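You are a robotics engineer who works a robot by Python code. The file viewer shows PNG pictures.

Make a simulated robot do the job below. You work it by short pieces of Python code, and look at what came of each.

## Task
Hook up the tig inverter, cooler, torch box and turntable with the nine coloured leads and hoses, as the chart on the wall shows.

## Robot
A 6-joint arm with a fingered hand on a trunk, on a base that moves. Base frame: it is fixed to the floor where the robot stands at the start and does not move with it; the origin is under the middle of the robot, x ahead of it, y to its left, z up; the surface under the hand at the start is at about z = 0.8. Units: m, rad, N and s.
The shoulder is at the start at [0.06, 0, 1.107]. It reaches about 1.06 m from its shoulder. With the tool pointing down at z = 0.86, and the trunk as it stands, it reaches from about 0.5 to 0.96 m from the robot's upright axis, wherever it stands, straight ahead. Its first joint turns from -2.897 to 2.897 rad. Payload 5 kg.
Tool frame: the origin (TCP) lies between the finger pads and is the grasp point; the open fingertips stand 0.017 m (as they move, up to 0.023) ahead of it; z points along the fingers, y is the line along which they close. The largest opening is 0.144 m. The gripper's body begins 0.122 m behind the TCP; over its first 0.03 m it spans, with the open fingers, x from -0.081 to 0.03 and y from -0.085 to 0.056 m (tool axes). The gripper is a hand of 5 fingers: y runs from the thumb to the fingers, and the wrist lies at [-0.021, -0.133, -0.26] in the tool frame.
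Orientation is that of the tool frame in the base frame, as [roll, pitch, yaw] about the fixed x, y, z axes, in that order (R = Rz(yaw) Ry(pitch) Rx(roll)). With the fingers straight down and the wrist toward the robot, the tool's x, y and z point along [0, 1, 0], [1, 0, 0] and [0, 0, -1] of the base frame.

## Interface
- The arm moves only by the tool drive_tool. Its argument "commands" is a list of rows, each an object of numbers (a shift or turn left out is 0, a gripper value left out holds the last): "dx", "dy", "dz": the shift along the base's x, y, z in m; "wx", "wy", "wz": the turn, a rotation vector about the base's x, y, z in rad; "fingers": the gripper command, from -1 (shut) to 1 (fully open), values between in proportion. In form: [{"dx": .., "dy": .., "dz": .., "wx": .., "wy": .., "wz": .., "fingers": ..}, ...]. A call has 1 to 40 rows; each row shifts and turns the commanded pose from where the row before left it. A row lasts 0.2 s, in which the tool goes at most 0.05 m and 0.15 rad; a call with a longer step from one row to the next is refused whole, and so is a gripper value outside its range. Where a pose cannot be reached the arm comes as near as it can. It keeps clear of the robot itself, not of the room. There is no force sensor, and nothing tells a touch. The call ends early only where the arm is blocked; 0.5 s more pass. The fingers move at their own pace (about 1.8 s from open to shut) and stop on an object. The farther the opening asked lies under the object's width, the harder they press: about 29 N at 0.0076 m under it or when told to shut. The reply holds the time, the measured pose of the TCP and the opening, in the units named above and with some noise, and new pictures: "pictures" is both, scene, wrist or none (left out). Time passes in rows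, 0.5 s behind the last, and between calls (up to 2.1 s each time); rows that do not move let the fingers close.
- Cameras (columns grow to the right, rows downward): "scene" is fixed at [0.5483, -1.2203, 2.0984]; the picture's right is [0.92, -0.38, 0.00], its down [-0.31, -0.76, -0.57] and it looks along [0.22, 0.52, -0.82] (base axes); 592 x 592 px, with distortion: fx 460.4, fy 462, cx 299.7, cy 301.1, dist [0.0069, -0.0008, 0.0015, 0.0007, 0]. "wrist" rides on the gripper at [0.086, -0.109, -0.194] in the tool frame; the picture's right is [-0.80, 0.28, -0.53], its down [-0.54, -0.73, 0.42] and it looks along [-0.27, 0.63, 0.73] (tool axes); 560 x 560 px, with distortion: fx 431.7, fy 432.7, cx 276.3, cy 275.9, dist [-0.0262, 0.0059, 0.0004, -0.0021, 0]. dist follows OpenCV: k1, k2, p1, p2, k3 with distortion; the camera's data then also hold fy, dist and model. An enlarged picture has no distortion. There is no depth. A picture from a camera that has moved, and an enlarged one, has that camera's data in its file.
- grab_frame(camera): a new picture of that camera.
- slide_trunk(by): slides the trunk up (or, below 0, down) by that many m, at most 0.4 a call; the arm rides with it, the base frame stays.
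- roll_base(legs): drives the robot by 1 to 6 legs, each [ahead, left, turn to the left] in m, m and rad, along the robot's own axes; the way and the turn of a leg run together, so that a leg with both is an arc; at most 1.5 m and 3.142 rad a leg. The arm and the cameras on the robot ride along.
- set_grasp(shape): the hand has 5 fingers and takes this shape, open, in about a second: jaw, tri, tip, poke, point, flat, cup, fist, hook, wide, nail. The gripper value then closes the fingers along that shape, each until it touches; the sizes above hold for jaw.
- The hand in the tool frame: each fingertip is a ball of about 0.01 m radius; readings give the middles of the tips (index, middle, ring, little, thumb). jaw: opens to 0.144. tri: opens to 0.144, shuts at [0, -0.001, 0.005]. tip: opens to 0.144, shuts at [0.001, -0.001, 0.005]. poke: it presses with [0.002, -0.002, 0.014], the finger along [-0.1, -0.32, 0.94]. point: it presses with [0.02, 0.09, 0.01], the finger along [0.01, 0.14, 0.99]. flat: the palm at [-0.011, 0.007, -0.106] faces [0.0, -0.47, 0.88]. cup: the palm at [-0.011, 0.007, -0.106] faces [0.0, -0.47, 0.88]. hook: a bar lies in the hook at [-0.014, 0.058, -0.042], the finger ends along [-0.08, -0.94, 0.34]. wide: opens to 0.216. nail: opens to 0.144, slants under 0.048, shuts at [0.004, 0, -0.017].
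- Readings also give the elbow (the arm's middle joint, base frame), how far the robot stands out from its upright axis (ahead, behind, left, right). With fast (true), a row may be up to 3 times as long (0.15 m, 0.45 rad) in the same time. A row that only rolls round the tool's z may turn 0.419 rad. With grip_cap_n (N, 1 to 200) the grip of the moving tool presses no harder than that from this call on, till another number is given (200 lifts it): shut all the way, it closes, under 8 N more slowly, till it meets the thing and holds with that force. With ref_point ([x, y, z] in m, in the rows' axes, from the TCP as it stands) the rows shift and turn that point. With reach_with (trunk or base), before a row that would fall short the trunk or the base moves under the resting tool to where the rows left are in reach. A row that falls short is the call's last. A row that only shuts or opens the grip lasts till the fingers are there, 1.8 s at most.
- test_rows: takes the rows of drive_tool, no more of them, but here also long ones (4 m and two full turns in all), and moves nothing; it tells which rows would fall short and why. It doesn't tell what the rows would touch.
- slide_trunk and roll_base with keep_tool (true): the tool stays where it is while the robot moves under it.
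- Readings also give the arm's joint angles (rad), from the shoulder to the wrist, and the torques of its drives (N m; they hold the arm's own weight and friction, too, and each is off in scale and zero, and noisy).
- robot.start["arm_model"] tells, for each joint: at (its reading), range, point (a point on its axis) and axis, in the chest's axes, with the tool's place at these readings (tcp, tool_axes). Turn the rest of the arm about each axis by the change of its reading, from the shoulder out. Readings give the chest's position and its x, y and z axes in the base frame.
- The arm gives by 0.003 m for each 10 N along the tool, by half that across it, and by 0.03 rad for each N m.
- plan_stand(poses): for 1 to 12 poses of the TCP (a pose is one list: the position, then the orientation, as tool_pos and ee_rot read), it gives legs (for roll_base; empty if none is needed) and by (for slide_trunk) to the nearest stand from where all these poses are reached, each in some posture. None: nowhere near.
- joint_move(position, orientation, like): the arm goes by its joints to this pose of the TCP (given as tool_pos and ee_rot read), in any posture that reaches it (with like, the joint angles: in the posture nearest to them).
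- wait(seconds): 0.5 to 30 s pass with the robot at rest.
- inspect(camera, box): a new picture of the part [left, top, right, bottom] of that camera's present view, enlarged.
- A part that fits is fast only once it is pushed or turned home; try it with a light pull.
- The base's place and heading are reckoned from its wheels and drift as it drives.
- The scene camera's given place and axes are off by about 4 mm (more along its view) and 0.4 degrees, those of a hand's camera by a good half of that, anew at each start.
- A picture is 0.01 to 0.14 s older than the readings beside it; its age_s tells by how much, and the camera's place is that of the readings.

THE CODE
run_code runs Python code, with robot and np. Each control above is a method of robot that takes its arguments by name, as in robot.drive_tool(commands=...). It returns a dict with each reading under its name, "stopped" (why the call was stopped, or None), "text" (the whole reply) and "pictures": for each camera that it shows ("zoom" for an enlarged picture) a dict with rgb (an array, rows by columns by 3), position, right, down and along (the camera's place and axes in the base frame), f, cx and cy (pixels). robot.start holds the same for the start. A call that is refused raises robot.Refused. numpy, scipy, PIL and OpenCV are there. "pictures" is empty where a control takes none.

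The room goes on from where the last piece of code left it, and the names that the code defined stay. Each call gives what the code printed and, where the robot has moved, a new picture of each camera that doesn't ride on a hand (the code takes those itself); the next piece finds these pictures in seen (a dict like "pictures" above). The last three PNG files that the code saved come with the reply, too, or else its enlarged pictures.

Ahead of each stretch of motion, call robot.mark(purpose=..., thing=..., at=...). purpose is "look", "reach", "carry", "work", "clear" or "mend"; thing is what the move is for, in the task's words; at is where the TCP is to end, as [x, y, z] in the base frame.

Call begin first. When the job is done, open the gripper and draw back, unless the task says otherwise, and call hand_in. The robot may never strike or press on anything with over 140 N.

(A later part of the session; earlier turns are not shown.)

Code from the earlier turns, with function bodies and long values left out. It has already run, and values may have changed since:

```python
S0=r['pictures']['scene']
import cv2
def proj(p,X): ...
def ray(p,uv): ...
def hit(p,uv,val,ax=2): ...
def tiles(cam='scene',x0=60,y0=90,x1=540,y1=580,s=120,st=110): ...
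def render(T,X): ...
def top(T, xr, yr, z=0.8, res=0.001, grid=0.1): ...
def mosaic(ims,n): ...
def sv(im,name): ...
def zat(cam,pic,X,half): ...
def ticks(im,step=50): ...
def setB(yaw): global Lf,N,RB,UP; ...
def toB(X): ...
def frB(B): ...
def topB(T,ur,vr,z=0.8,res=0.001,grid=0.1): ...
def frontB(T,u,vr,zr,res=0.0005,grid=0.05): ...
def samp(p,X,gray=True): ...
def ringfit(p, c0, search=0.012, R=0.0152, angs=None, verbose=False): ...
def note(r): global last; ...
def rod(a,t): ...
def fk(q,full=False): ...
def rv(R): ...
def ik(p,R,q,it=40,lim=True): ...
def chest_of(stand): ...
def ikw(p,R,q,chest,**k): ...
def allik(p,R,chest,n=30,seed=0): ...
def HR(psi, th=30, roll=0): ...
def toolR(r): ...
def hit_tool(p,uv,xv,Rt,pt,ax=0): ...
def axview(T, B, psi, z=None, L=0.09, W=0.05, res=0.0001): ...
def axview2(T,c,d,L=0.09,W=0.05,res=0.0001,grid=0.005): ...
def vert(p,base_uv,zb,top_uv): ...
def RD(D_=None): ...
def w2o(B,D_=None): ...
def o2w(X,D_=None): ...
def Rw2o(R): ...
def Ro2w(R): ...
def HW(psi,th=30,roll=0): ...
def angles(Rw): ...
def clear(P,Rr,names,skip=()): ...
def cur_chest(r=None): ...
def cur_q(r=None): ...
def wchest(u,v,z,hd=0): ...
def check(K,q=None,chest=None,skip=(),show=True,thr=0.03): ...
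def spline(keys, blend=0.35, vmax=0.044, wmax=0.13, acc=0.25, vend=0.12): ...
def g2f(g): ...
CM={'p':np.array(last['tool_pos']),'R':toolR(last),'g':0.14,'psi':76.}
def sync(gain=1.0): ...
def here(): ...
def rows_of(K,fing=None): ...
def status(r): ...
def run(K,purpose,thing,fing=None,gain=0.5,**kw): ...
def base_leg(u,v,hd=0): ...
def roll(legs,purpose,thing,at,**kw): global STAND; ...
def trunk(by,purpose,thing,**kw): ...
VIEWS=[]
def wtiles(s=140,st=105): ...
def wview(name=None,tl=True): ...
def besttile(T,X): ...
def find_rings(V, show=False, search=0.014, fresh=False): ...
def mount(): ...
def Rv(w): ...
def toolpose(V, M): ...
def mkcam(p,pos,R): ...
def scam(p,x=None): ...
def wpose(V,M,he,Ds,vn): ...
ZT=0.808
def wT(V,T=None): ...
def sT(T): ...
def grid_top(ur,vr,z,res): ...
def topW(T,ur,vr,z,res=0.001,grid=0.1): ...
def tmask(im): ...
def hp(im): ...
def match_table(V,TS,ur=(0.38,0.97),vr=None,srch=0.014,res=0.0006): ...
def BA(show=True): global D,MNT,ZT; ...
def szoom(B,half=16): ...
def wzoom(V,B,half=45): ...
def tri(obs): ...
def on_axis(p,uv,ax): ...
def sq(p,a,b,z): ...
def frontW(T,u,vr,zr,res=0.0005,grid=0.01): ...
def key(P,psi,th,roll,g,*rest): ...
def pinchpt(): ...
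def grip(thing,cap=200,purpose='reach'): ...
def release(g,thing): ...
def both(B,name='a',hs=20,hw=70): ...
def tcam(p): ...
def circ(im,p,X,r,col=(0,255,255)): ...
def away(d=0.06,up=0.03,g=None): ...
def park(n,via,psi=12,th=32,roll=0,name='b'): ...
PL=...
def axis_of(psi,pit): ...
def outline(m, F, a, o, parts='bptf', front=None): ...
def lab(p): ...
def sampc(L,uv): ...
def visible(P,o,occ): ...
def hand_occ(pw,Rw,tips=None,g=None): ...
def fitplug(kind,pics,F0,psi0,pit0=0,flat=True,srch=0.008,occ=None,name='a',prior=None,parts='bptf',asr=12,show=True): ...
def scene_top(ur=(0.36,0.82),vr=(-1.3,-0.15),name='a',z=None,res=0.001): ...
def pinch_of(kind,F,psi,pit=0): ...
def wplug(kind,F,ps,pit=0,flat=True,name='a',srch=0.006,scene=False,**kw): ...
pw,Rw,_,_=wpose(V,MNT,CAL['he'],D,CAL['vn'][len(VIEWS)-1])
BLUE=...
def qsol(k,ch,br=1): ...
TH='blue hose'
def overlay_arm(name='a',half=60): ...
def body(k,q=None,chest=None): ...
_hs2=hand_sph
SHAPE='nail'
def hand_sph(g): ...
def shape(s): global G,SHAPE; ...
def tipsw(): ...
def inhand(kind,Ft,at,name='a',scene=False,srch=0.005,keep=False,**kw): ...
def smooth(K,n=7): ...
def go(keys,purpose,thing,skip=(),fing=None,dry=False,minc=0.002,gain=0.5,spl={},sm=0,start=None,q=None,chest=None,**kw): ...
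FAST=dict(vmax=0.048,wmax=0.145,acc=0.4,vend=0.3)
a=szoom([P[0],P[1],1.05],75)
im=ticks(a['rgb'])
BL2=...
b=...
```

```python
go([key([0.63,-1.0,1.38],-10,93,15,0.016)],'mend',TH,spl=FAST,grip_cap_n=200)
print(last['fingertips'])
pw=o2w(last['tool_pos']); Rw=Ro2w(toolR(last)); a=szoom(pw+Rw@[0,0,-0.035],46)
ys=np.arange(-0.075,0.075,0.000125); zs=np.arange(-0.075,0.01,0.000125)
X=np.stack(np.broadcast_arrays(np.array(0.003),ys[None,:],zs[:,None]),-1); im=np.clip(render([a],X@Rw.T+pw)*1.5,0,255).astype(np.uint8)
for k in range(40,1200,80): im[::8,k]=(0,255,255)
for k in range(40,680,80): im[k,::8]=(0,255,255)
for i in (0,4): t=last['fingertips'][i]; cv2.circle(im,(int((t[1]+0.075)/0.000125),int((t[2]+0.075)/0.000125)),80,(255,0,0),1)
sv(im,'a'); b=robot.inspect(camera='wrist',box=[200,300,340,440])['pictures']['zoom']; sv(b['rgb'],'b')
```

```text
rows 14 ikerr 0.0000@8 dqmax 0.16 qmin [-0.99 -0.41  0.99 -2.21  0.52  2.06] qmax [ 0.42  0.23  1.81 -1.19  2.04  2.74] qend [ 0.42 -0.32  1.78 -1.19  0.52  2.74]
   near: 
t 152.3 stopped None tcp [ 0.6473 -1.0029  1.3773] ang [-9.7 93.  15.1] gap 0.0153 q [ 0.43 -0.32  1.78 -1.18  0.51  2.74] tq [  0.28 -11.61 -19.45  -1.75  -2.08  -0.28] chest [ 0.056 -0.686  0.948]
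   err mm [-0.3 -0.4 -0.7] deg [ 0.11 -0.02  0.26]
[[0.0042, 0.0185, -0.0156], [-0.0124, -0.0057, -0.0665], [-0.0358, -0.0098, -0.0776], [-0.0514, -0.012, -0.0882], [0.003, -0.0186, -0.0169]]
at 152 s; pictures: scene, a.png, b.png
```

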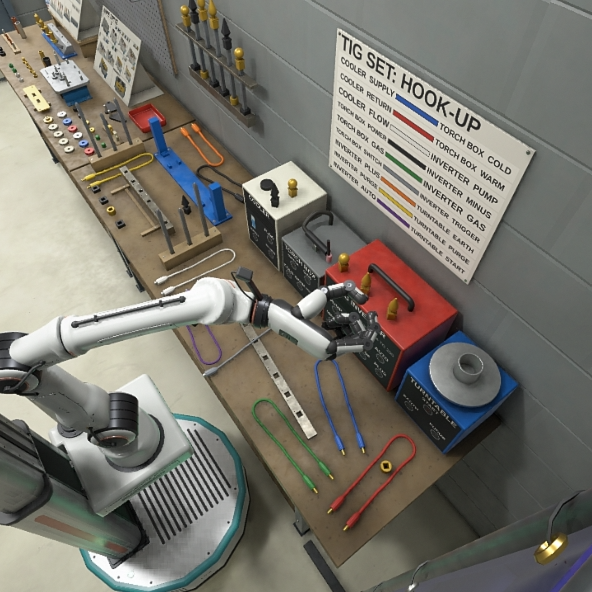

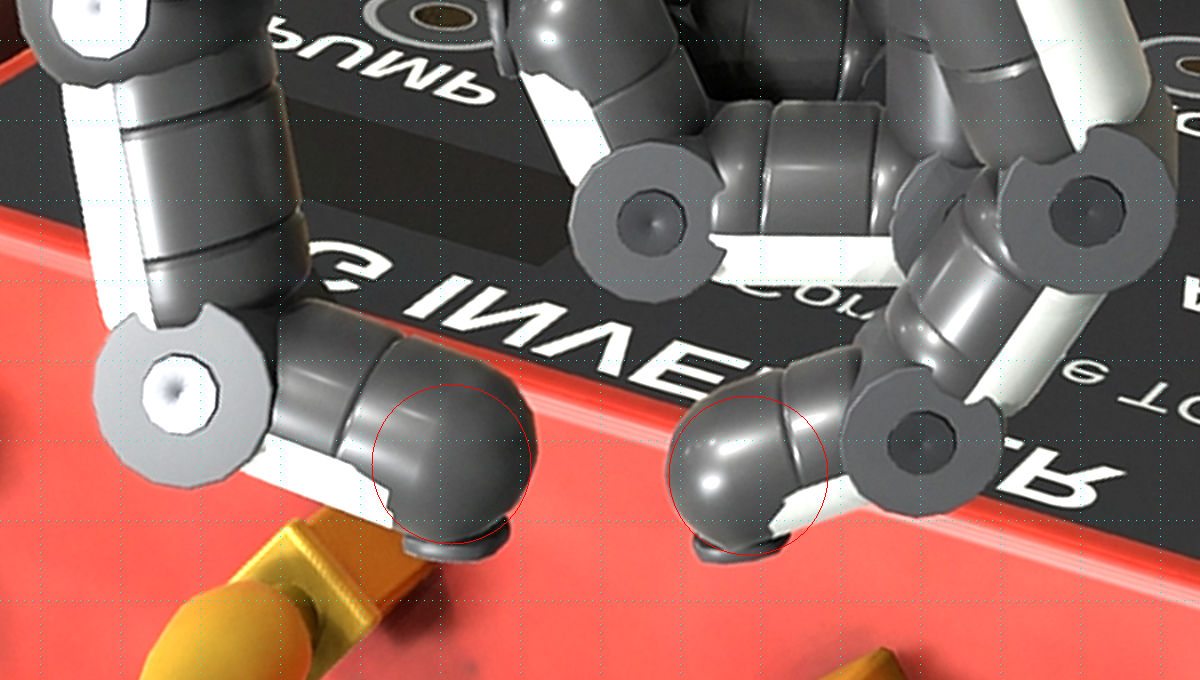

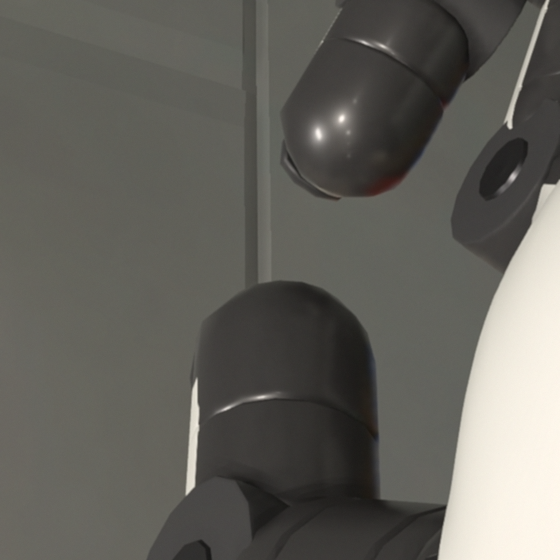

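```python
G=np.array([0.0035,0,-0.0165])
def hand_sph(g):
    n,S=_hs2(g)
    if SHAPE=='nail' and g<0.06:
        h=g/2; S=S.copy()
        S[0]=(0.003,h+0.01,-0.016,0.0105); S[1]=(0.003,h+0.032,-0.022,0.0105); S[2,:3]=(0.005,0.057+0.5*h,-0.05); S[3,:3]=(0.006,0.055+0.25*h,-0.085)
        S[5]=(0.003,-h-0.011,-0.018,0.0115); S[6]=(0.002,-h-0.0445,-0.025,0.0115); S[7]=(0.001,-0.047-0.8*h,-0.05,0.013); S[8,:3]=(0,-0.052-0.5*h,-0.075)
        S[n.index('mPIP')]=(-0.015,0.045,-0.04,0.0115); S[n.index('mDIP')]=(-0.014,0.012,-0.043,0.0105)
    return n,S
F,ps,_=BL2[0]; PB=pinch_of('hose',F,ps); rgt=axis_of(np.radians(ps-90),0)
def at(P,z): return np.array([P[0],P[1],ZT+z])
go([key([0.59,-1.0,1.1],-35,45,0,0.028),key(at(PB,0.1)+[-0.003,0.02,0],-85,12,0,0.028),key(at(PB,0.04),ps,5,0,0.028,0.03),key(at(PB,0.0205),ps,5,0,0.028,0.01,0.1),key(at(PB+0.013*rgt,0.0195),ps,5,0,0.028,0.006,0.3),key(at(PB+0.018*rgt,0.016),ps,5,0,0.028,0.005)],'reach',TH,skip=['bench'],spl=dict(vmax=0.048,wmax=0.145,acc=0.4))
tipsw()
o=wplug('hose',F+0.012*rgt,ps,scene=True,name='a',srch=0.008); VIEWS.pop()
```

```text
rows 25 ikerr 0.0000@6 dqmax 0.15 qmin [ 0.22 -0.34  0.99 -1.39  0.52  1.94] qmax [ 0.54  0.86  1.93 -1.07  2.45  2.74] qend [ 0.54  0.81  1.12 -1.07  2.3   2.08]
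   near: inv 0.016(wrist@19), flat 0.017(rPIP@25), turn 0.017(wrist@21)
t 158.3 stopped None tcp [ 0.5602 -1.0432  0.7995] ang [-105.8    5.1    0.1] gap 0.0269 q [ 0.54  0.8   1.12 -1.07  2.29  2.08] tq [  0.1  -31.03 -13.    -0.8    0.61  -0.01] chest [ 0.057 -0.688  0.948]
   err mm [ 0.9 -0.4  0.3] deg [-0.12 -0.06  0.14]
   tips world [array([ 0.5367, -1.0384,  0.8155]), array([ 0.5831, -1.0514,  0.8181])] [0.0032, 0.0239, -0.0158] [0.0032, -0.0243, -0.0183]
plug face [ 0.5601 -1.0625  0.8077] psi -111.6 pitch -0.1 n [51, 53] inl 0.96 sd mm [0.03 0.05 0.07] [0.1 0.1]
   in tool: face [ 0.0184 -0.0056 -0.0071] axis [0.991 0.1   0.089] pinch pt [-0.     -0.0071  0.008 ] along 0.0151 tool [ 0.5596 -1.0439  0.799 ]
at 158 s; pictures: scene, a.png
```

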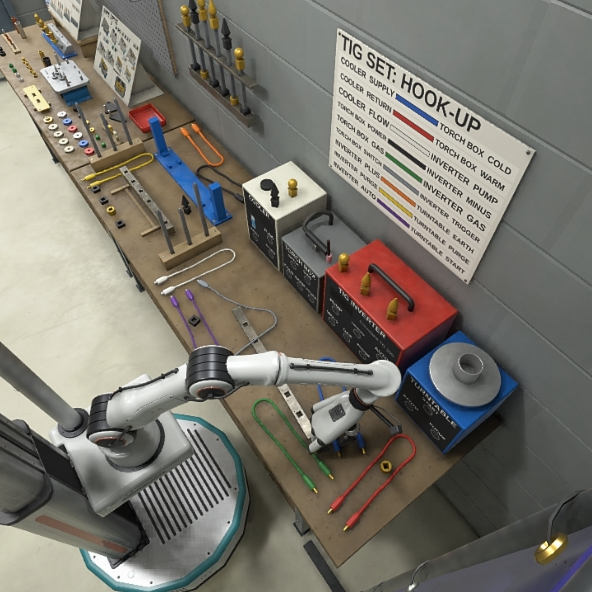

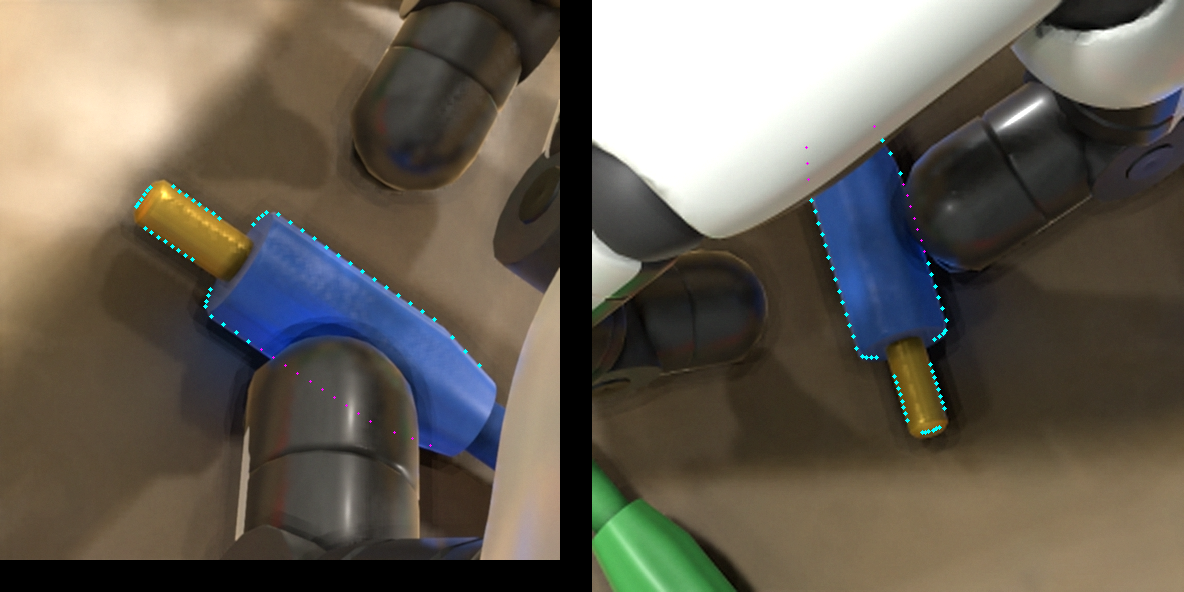

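```python
grip(TH,cap=22); tipsw()
o1=inhand('hose',np.array([0.018,-0.001,-0.007]),np.array([0.995,0.03,0.09]),scene=True,name='a',asr=9)
g=0.0165; CM['g']=g; P=pinchpt()
go([key(P+[0,0.003,0.025],-104,6,0,g,0.01),key(P+[0.0,0.025,0.08],-85,15,0,g,0.025)],'carry',TH,fing='hold',skip=['bench']); tipsw()
o2=inhand('hose',o1[3],o1[4],scene=True,name='b',asr=12)
```

```text
t 159.6 stopped None tcp [ 0.5601 -1.043   0.7992] ang [-105.8    5.1    0. ] gap 0.0082 q [ 0.54  0.8   1.12 -1.07  2.29  2.08] tq [  0.08 -30.83 -13.48  -0.95   0.69   0.01] chest [ 0.057 -0.688  0.948]
   tips [0.0056, 0.0125, -0.016] [0.0037, -0.018, -0.0185]
   tips world [array([ 0.547 , -1.0436,  0.8156]), array([ 0.5769, -1.0499,  0.818 ])] [0.0056, 0.0125, -0.016] [0.0037, -0.018, -0.0185]
plug face [ 0.5561 -1.0606  0.8072] psi -108.6 pitch -4.5 n [46, 38] inl 0.92 sd mm [0.04 0.06 0.1 ] [0.2 0.4]
   in tool: face [ 0.0178 -0.0013 -0.007 ] axis [0.985 0.049 0.166] pinch pt [-0.0011 -0.002   0.0069] along 0.0156 tool [ 0.5595 -1.0438  0.7987]
rows 9 ikerr 0.0000@0 dqmax 0.05 qmin [ 0.39  0.54  1.13 -1.22  2.12  2.04] qmax [ 0.54  0.8   1.39 -1.07  2.33  2.09] qend [ 0.39  0.54  1.39 -1.22  2.12  2.08]
   near: flat 0.017(rPIP@0), inv 0.030(wrist@3)
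t 162.1 stopped None tcp [ 0.5588 -1.0221  0.8791] ang [-85.3  15.   -0.4] gap 0.0065 q [ 0.39  0.55  1.38 -1.22  2.14  2.06] tq [  0.35 -27.28 -14.49  -1.9    0.18  -0.07] chest [ 0.057 -0.687  0.948]
   err mm [-0.5 -1.2 -0.1] deg [ 0.01  0.42 -0.34]
   tips world [array([ 0.5472, -1.0232,  0.8953]), array([ 0.5768, -1.0194,  0.8978])] [0.0043, 0.0118, -0.0155] [0.0037, -0.018, -0.0185]
plug face [ 0.5614 -1.0375  0.8902] psi -88.5 pitch 5.9 n [46, 30] inl 0.96 sd mm [0.04 0.05 0.08] [0.1 0.3]
   in tool: face [ 0.0178 -0.001  -0.0067] axis [0.986 0.057 0.157] pinch pt [-0.0011 -0.0019  0.0074] along 0.0156 tool [ 0.5591 -1.0222  0.8792]
at 162 s; pictures: scene, a.png, b.png
```

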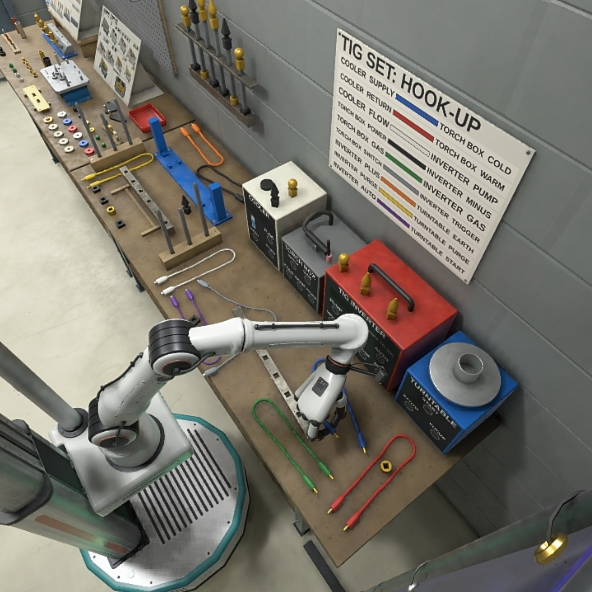

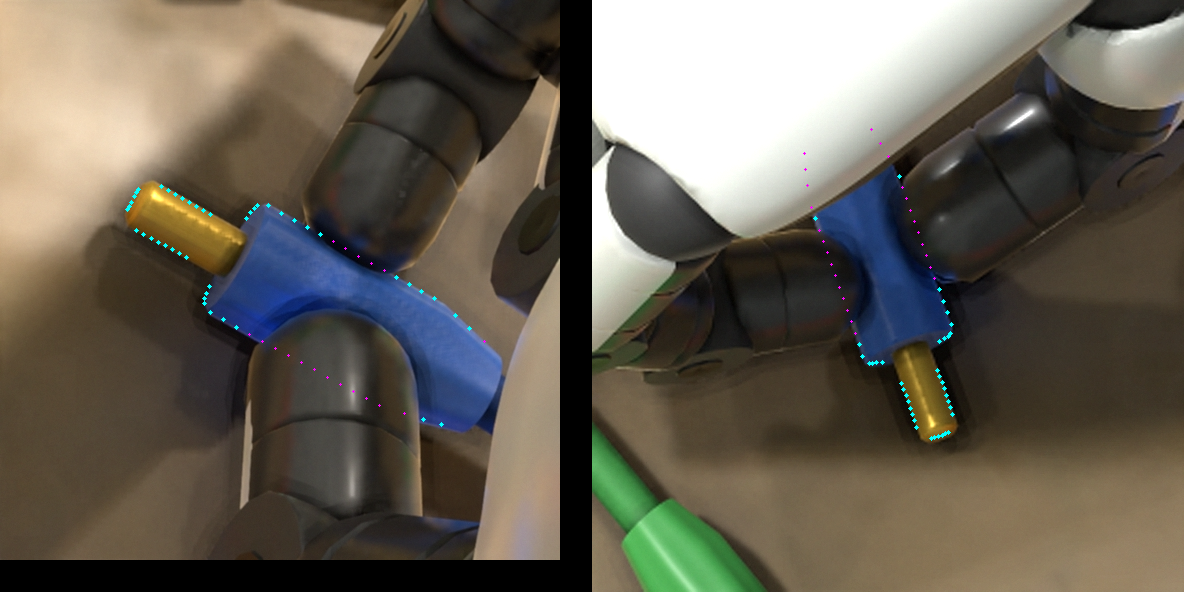

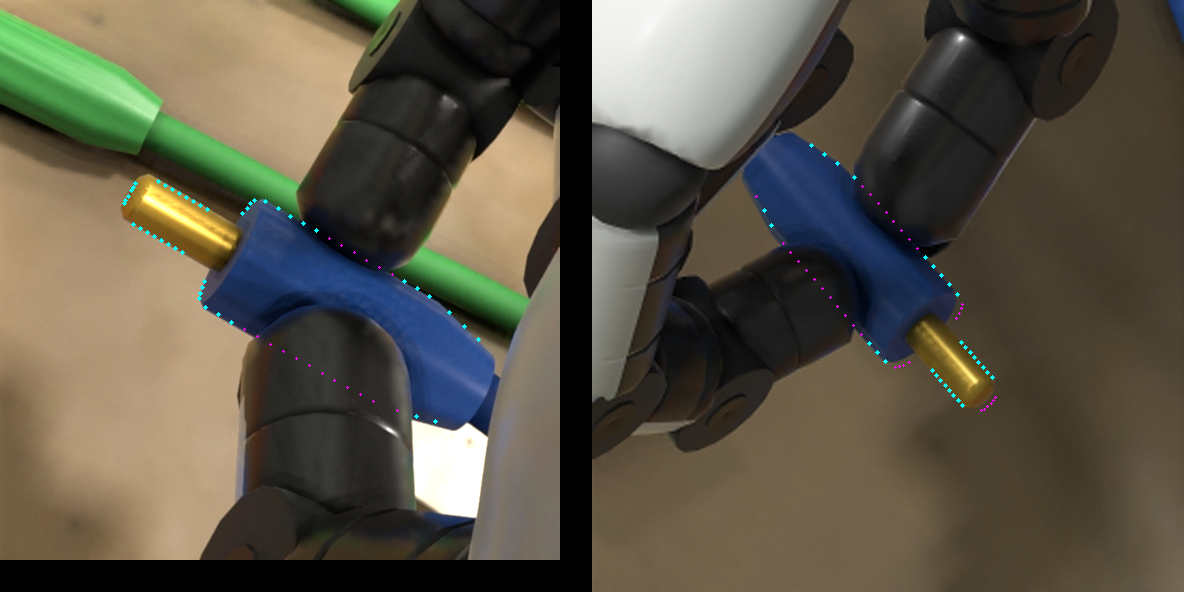

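```python
go([key([0.58,-0.99,1.02],-50,35,0,g),key([0.61,-1.02,1.25],-15,70,0,g),key([0.625,-1.05,1.46],0,85,0,g)],'carry',TH,fing='hold',spl=FAST,sm=3); tipsw()
def hang(name='b',half=90):
    P=pinchpt(); a=szoom([P[0],P[1],1.1],half); im=ticks(a['rgb'])
    for z in (0.8,0.85,0.9,1.1,1.3): circ(im,a,[P[0],P[1],z],0.004)
    sv(im,name); return a
o3=inhand('hose',o2[3],o2[4],scene=False,name='a',asr=12); a=hang()
```

```text
rows 19 ikerr 0.0000@1 dqmax 0.35 qmin [ 0.2  -0.33  1.38 -1.44  0.38  1.23] qmax [0.71 0.54 1.96 0.08 2.13 2.35] qend [ 0.71 -0.21  1.49  0.08  0.42  1.23]
   near: 
t 167.2 stopped None tcp [ 0.6418 -1.0504  1.4552] ang [-0.2 85.  -0.1] gap 0.0059 q [ 0.72 -0.2   1.48  0.08  0.42  1.23] tq [ -0.4  -14.46 -18.58  -0.04  -3.31  -0.22] chest [ 0.057 -0.688  0.948]
   err mm [ 0.6 -0.4  0.1] deg [-0.09  0.03 -0.17]
   tips world [array([ 0.6267, -1.0621,  1.4609]), array([ 0.6239, -1.0338,  1.4598])] [0.0043, 0.0118, -0.0155] [0.003, -0.0165, -0.0182]
plug face [ 0.6353 -1.0476  1.474 ] psi 3.3 pitch 74.8 n [46] inl 0.98 sd mm [0.82 0.46 0.3 ] [2.8 1.2]
   in tool: face [ 0.0184 -0.0027 -0.0075] axis [ 0.984 -0.014  0.175] pinch pt [-0.0011 -0.0025  0.0062] along 0.0162 tool [ 0.6411 -1.0504  1.4551]
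at 170 s; pictures: scene, a.png, b.png
```

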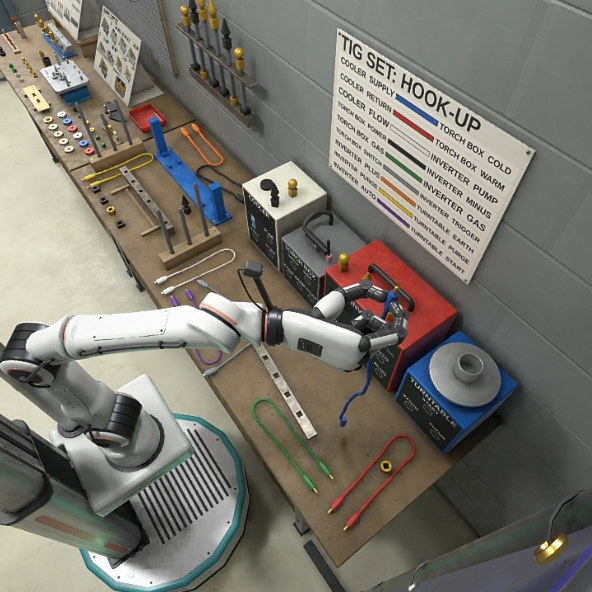

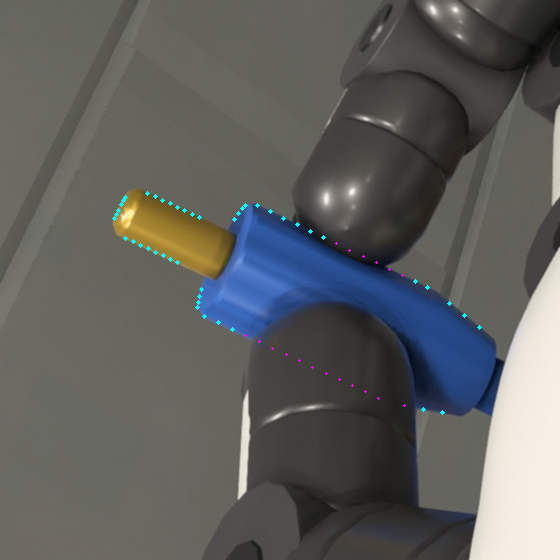

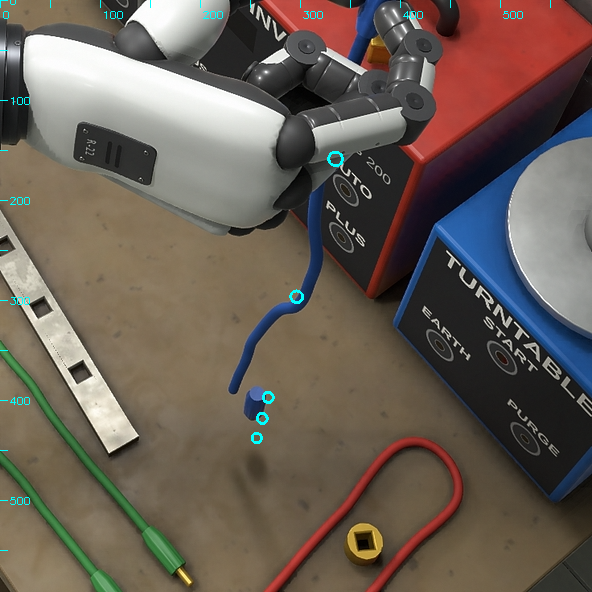

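```python
go([key([0.665,-0.41,1.46],0,85,0,g)],'carry',TH,fing='hold',spl=FAST,sm=7); tipsw()
a=hang()
```

```text
rows 21 ikerr 0.0000@14 dqmax 0.25 qmin [-0.94 -0.39  0.9  -2.16  0.42  1.25] qmax [0.71 0.3  1.64 0.06 1.97 2.35] qend [-0.94  0.3   0.9  -2.16  1.97  2.08]
   near: 
t 177.3 stopped None tcp [ 0.6816 -0.4104  1.4551] ang [ 0.2 84.7  0. ] gap 0.0049 q [-0.93  0.28  0.92 -2.14  1.95  2.09] tq [  0.11 -22.39 -13.98  -3.6   -2.87  -0.2 ] chest [ 0.057 -0.686  0.947]
   err mm [ 0.5 -0.4  0. ] deg [0.01 0.26 0.24]
   tips world [array([ 0.6667, -0.4233,  1.4613]), array([ 0.6655, -0.3932,  1.461 ])] [0.0048, 0.0128, -0.0155] [0.0044, -0.0173, -0.0165]
at 177 s; pictures: scene, b.png
```

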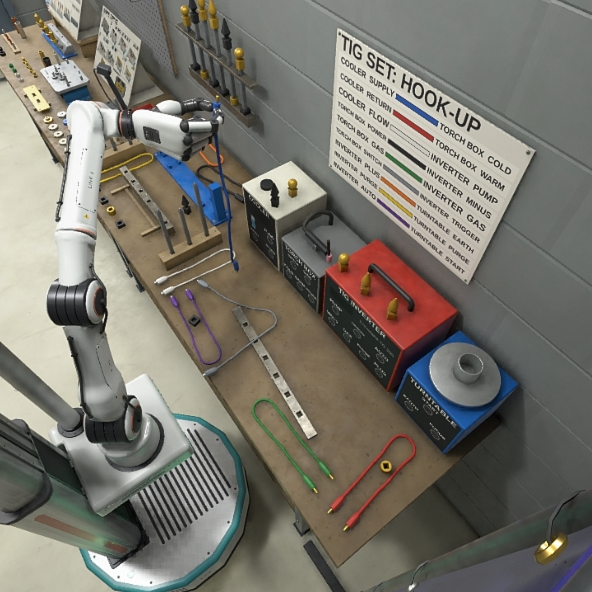

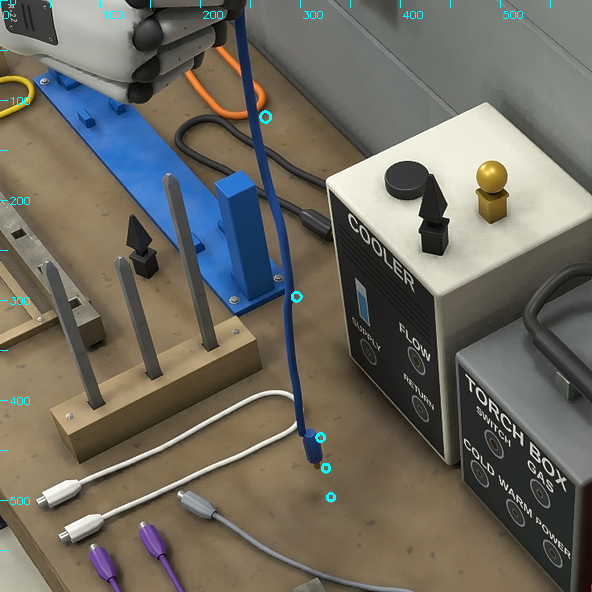

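```python
go([key([0.665,-0.41,1.39],0,80,0,g,0.025),key([0.59,-0.52,1.24],0,65,0,g,0.035),key([0.55,-0.57,1.08],0,48,0,g,0.04),key([0.63,-0.52,0.92],0,28,0,g,0.04),key([0.69,-0.495,0.84],0,15,0,g,0.03)],'carry',TH,fing='hold',spl=FAST); tipsw()
o3=inhand('hose',o3[3],o3[4],scene=True,name='b',asr=12)
scene_top(vr=(-1.0,-0.2),name='a')
```

```text
rows 22 ikerr 0.0000@18 dqmax 0.13 qmin [-0.93 -0.26  0.91 -2.15  1.54  2.04] qmax [-0.59  0.51  2.08 -1.16  1.97  2.36] qend [-0.59  0.51  1.57 -1.16  1.59  2.04]
   near: 
t 183.7 stopped None tcp [ 0.6903 -0.4946  0.8225] ang [ 0.1 14.9  0.3] gap 0.005 q [-0.59  0.51  1.57 -1.15  1.58  2.04] tq [ -0.7  -25.84 -13.84  -2.23   0.17   0.07] chest [ 0.058 -0.686  0.947]
   err mm [-0.6  0.4 -0.7] deg [0.31 0.1  0.11]
   tips world [array([ 0.6909, -0.5075,  0.8386]), array([ 0.6887, -0.4769,  0.8409])] [0.0048, 0.0128, -0.0155] [0.0032, -0.0178, -0.0181]
plug face [ 0.7054 -0.4925  0.8331] psi -3.1 pitch -0.9 n [44, 8] inl 0.90 sd mm [0.09 0.12 0.22] [0.5 0.9]
   in tool: face [ 0.0178 -0.0018 -0.0065] axis [0.961 0.056 0.271] pinch pt [-0.0014 -0.0027  0.0056] along 0.0164 tool [ 0.6898 -0.4943  0.8223]
at 184 s; pictures: scene, b.png, a.png
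```

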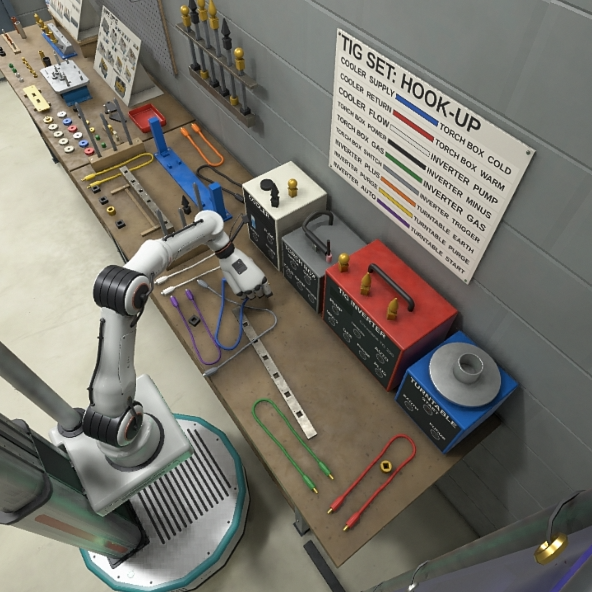

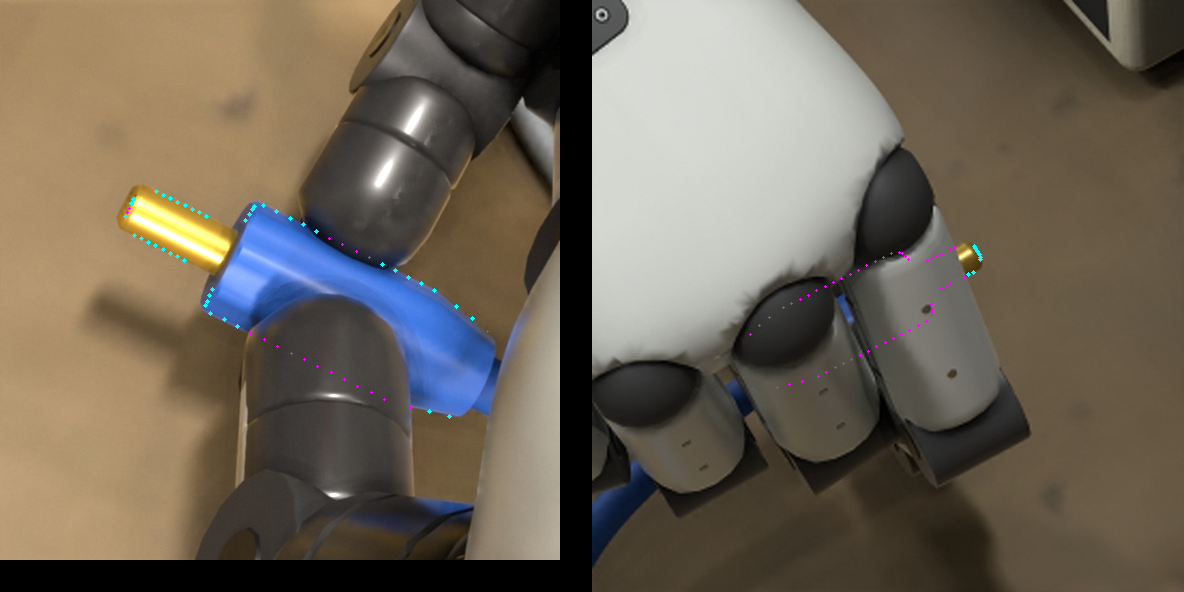

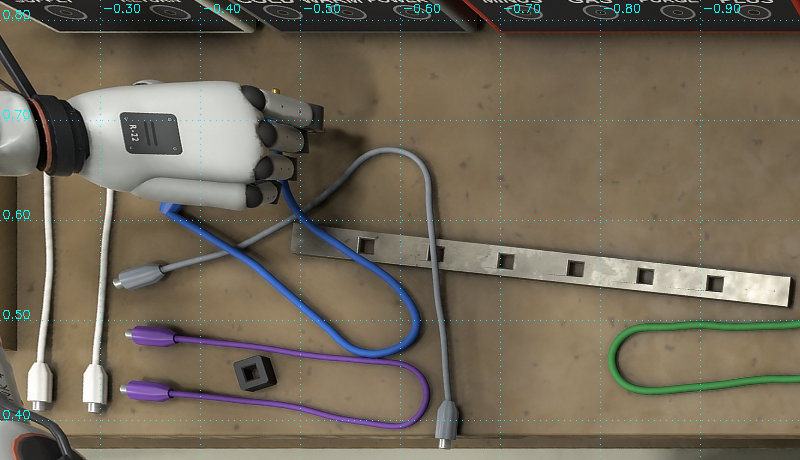

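```python
P=np.array([0.692,-0.495,0])
go([key(at(P,0.0152),0,13,0,g,0.008)],'carry',TH,fing='hold',skip=['bench'],gain=0.3)
release(0.026,TH)
go([key(at(P+[-0.003,0.002,0],0.0158),0,28,0,0.026)],'reach',TH,skip=['bench']); tipsw()
o=wplug('hose',[0.708,-0.493,ZT+0.00825],-3,scene=True,name='a'); VIEWS.pop()
```

```text
rows 4 ikerr 0.0000@0 dqmax 0.01 qmin [-0.59  0.51  1.55 -1.15  1.57  2.03] qmax [-0.58  0.56  1.57 -1.14  1.59  2.04] qend [-0.58  0.56  1.55 -1.14  1.57  2.03]
   near: 
t 185.0 stopped None tcp [ 0.6917 -0.4961  0.7986] ang [ 0.1 13.  -0.3] gap 0.005 q [-0.58  0.56  1.56 -1.14  1.57  2.03] tq [ -0.31 -26.23 -13.53  -1.79   0.21  -0.07] chest [ 0.058 -0.686  0.947]
   err mm [-0.6 -1.1  0.4] deg [-0.31 -0.01  0.13]
t 186.7 stopped None tcp [ 0.6916 -0.4962  0.7982] ang [ 0.1 13.1 -0.3] gap 0.0273 q [-0.58  0.56  1.56 -1.14  1.57  2.04] tq [  0.4  -27.65 -13.83  -2.16   0.16   0.04] chest [ 0.058 -0.686  0.947]
rows 5 ikerr 0.0000@3 dqmax 0.13 qmin [-0.65  0.48  1.55 -1.27  1.39  2.03] qmax [-0.58  0.56  1.76 -1.14  1.57  2.46] qend [-0.65  0.48  1.76 -1.27  1.39  2.46]
   near: flat 0.014(lPIP@5)
t 188.1 stopped None tcp [ 0.6935 -0.4934  0.7989] ang [-0.1 27.8 -0. ] gap 0.0273 q [-0.64  0.48  1.76 -1.26  1.39  2.46] tq [  0.16 -26.1  -13.36  -2.11   0.41  -0.13] chest [ 0.057 -0.686  0.947]
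   err mm [-0.1 -0.4 -0.6] deg [-0.03  0.15 -0.1 ]
   tips world [array([ 0.6899, -0.5178,  0.8156]), array([ 0.688 , -0.4681,  0.8146])] [0.0046, 0.0244, -0.0164] [0.0024, -0.0253, -0.0165]
plug face [ 0.7057 -0.491   0.8081] psi 7.1 pitch 0.0 n [31, 30] inl 0.87 sd mm [0.08 0.06 0.1 ] [0.2 0.2]
   in tool: face [ 0.0149 -0.0023 -0.0024] axis [ 0.877 -0.125  0.464] pinch pt [-0.0033 -0.0002  0.0063] along 0.0168 tool [ 0.6936 -0.4933  0.7989]
at 188 s; pictures: scene, a.png
```

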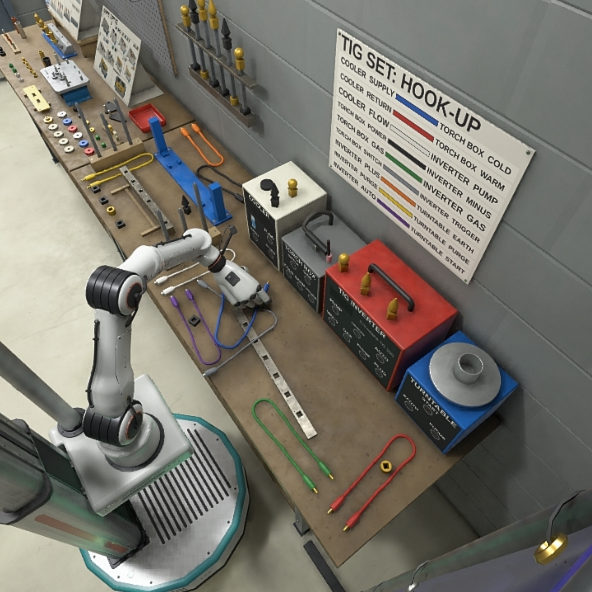

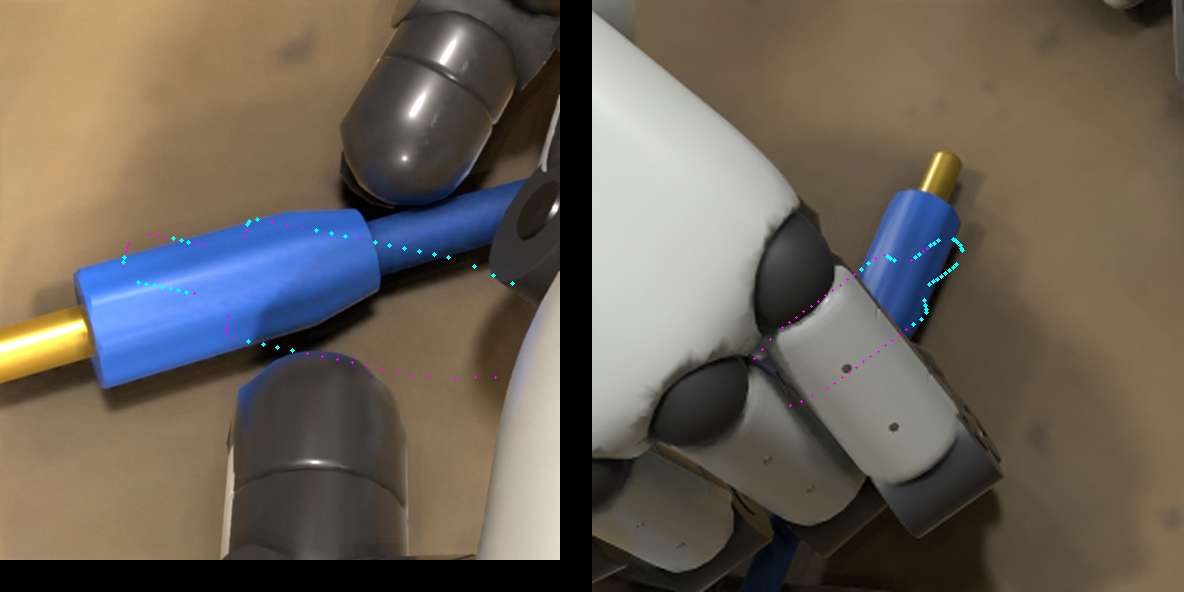

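```python
o=wplug('hose',[0.721,-0.478,ZT+0.00825],35,scene=True,name='b',srch=0.01,asr=15); VIEWS.pop()
E_={'hose':0.0160,'sig':0.0172,'pow':0.0196}; PD={'hose':0.0185,'sig':0.018,'pow':0.023}
def grasp_key(kind,F,ps,th=28,g=None,dz=0,sp=None,roll=0):
    g=g or 2*PL[kind]['rb']+0.011; P=np.array(F)-PD[kind]*axis_of(np.radians(ps),0); P[2]=F[2]-PL[kind]['rb']+E_[kind]+dz
    return key(P,ps,th,roll,g,sp)
```

```text
plug face [ 0.7219 -0.4768  0.8081] psi 37.2 pitch -0.1 n [64, 52] inl 0.91 sd mm [0.04 0.04 0.06] [0.1 0.1]
   in tool: face [ 0.0293 -0.0165  0.0051] axis [ 0.702 -0.607  0.373] pinch pt [0.0004 0.0054 0.0081] along 0.0362 tool [ 0.6936 -0.4933  0.7989]
at 188 s; pictures: b.png
```

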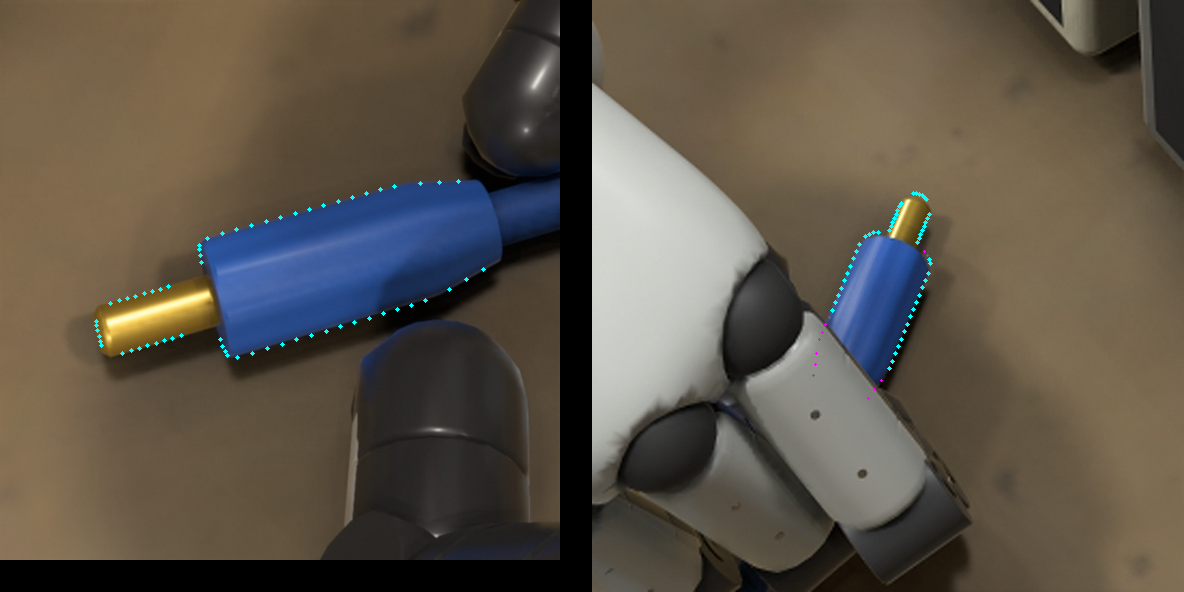

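```python
F,ps=o[0],o[1]; a_=axis_of(np.radians(ps),0)
go([grasp_key('hose',F-0.014*a_,25,dz=0.003,g=0.029),grasp_key('hose',F,ps,sp=0.008)],'reach',TH,skip=['bench']); tipsw()
o=wplug('hose',F,ps,scene=True,name='a'); VIEWS.pop()
if abs(o[3][1])<0.004 and abs(o[1]-ps)<8:
    grip(TH,cap=26); tipsw(); CM['g']=g
    o1=inhand('hose',o[3],o[4],scene=True,name='b',asr=12)
```

```text
rows 16 ikerr 0.0000@4 dqmax 0.11 qmin [-0.64  0.28  1.76 -1.42  0.71  2.4 ] qmax [-0.51  0.48  2.06 -1.27  1.39  2.46] qend [-0.51  0.28  2.06 -1.42  0.71  2.4 ]
   near: flat 0.013(lPIP@0)
t 192.4 stopped None tcp [ 0.7114 -0.4827  0.8004] ang [37.1 28.3  0.1] gap 0.0284 q [-0.51  0.28  2.05 -1.42  0.71  2.41] tq [  0.49 -22.36 -14.58  -1.61   0.22  -0.12] chest [ 0.057 -0.686  0.947]
   err mm [0.5 2.5 0.7] deg [ 0.29 -0.16 -0.19]
   tips world [array([ 0.7226, -0.5057,  0.8163]), array([ 0.6911, -0.4652,  0.8162])] [0.0032, 0.0251, -0.0164] [0.0024, -0.0262, -0.0166]
plug face [ 0.7244 -0.4749  0.8082] psi 45.4 pitch -0.1 n [64, 0] inl 1.00 sd mm [0.09 0.07 0.19] [0.1 0.2]
   in tool: face [0.0179 0.0017 0.0002] axis [ 0.871 -0.145  0.469] pinch pt [-0.0031  0.0046  0.0072] along 0.0201 tool [ 0.7107 -0.4831  0.7999]
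at 192 s; pictures: scene, a.png
```

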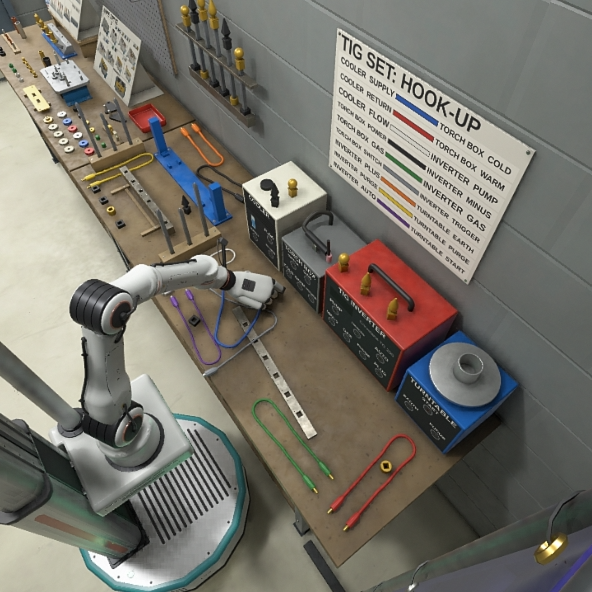

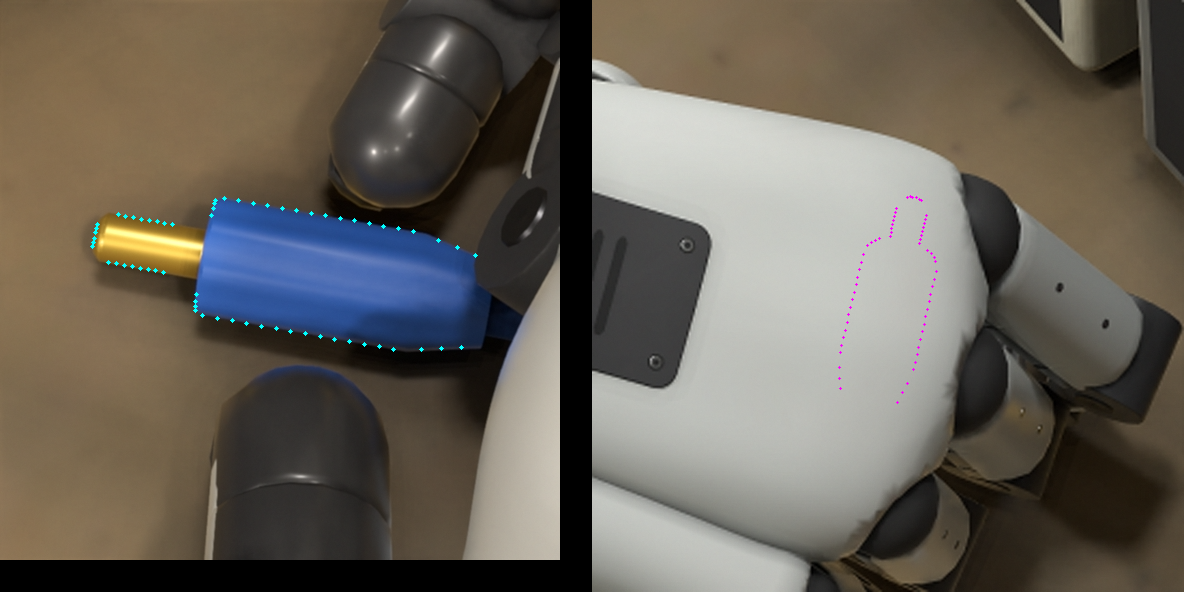

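```python
grip(TH,cap=26); tipsw(); CM['g']=g
o1=inhand('hose',np.array([0.018,-0.002,0.0]),np.array([0.88,-0.04,0.47]),scene=False,name='b',asr=12)
```

```text
t 193.9 stopped None tcp [ 0.7115 -0.4838  0.8009] ang [37.1 28.3  0.1] gap 0.0076 q [-0.51  0.28  2.05 -1.42  0.71  2.4 ] tq [  0.15 -22.44 -14.43  -1.56   0.2   -0.09] chest [ 0.057 -0.687  0.947]
   tips [0.0038, 0.0143, -0.0151] [0.0027, -0.0167, -0.017]
   tips world [array([ 0.7171, -0.4975,  0.816 ]), array([ 0.6969, -0.4739,  0.8172])] [0.0038, 0.0143, -0.0151] [0.0027, -0.0167, -0.017]
plug face [ 0.7213 -0.4705  0.8084] psi 43.9 pitch 0.0 n [47] inl 1.00 sd mm [0.29 0.18 0.62] [0.5 0.8]
   in tool: face [ 0.0179 -0.004   0.0014] axis [ 0.875 -0.119  0.469] pinch pt [-0.0044 -0.0015  0.0078] along 0.0215 tool [ 0.7106 -0.4836  0.8012]
at 194 s; pictures: scene, b.png
```

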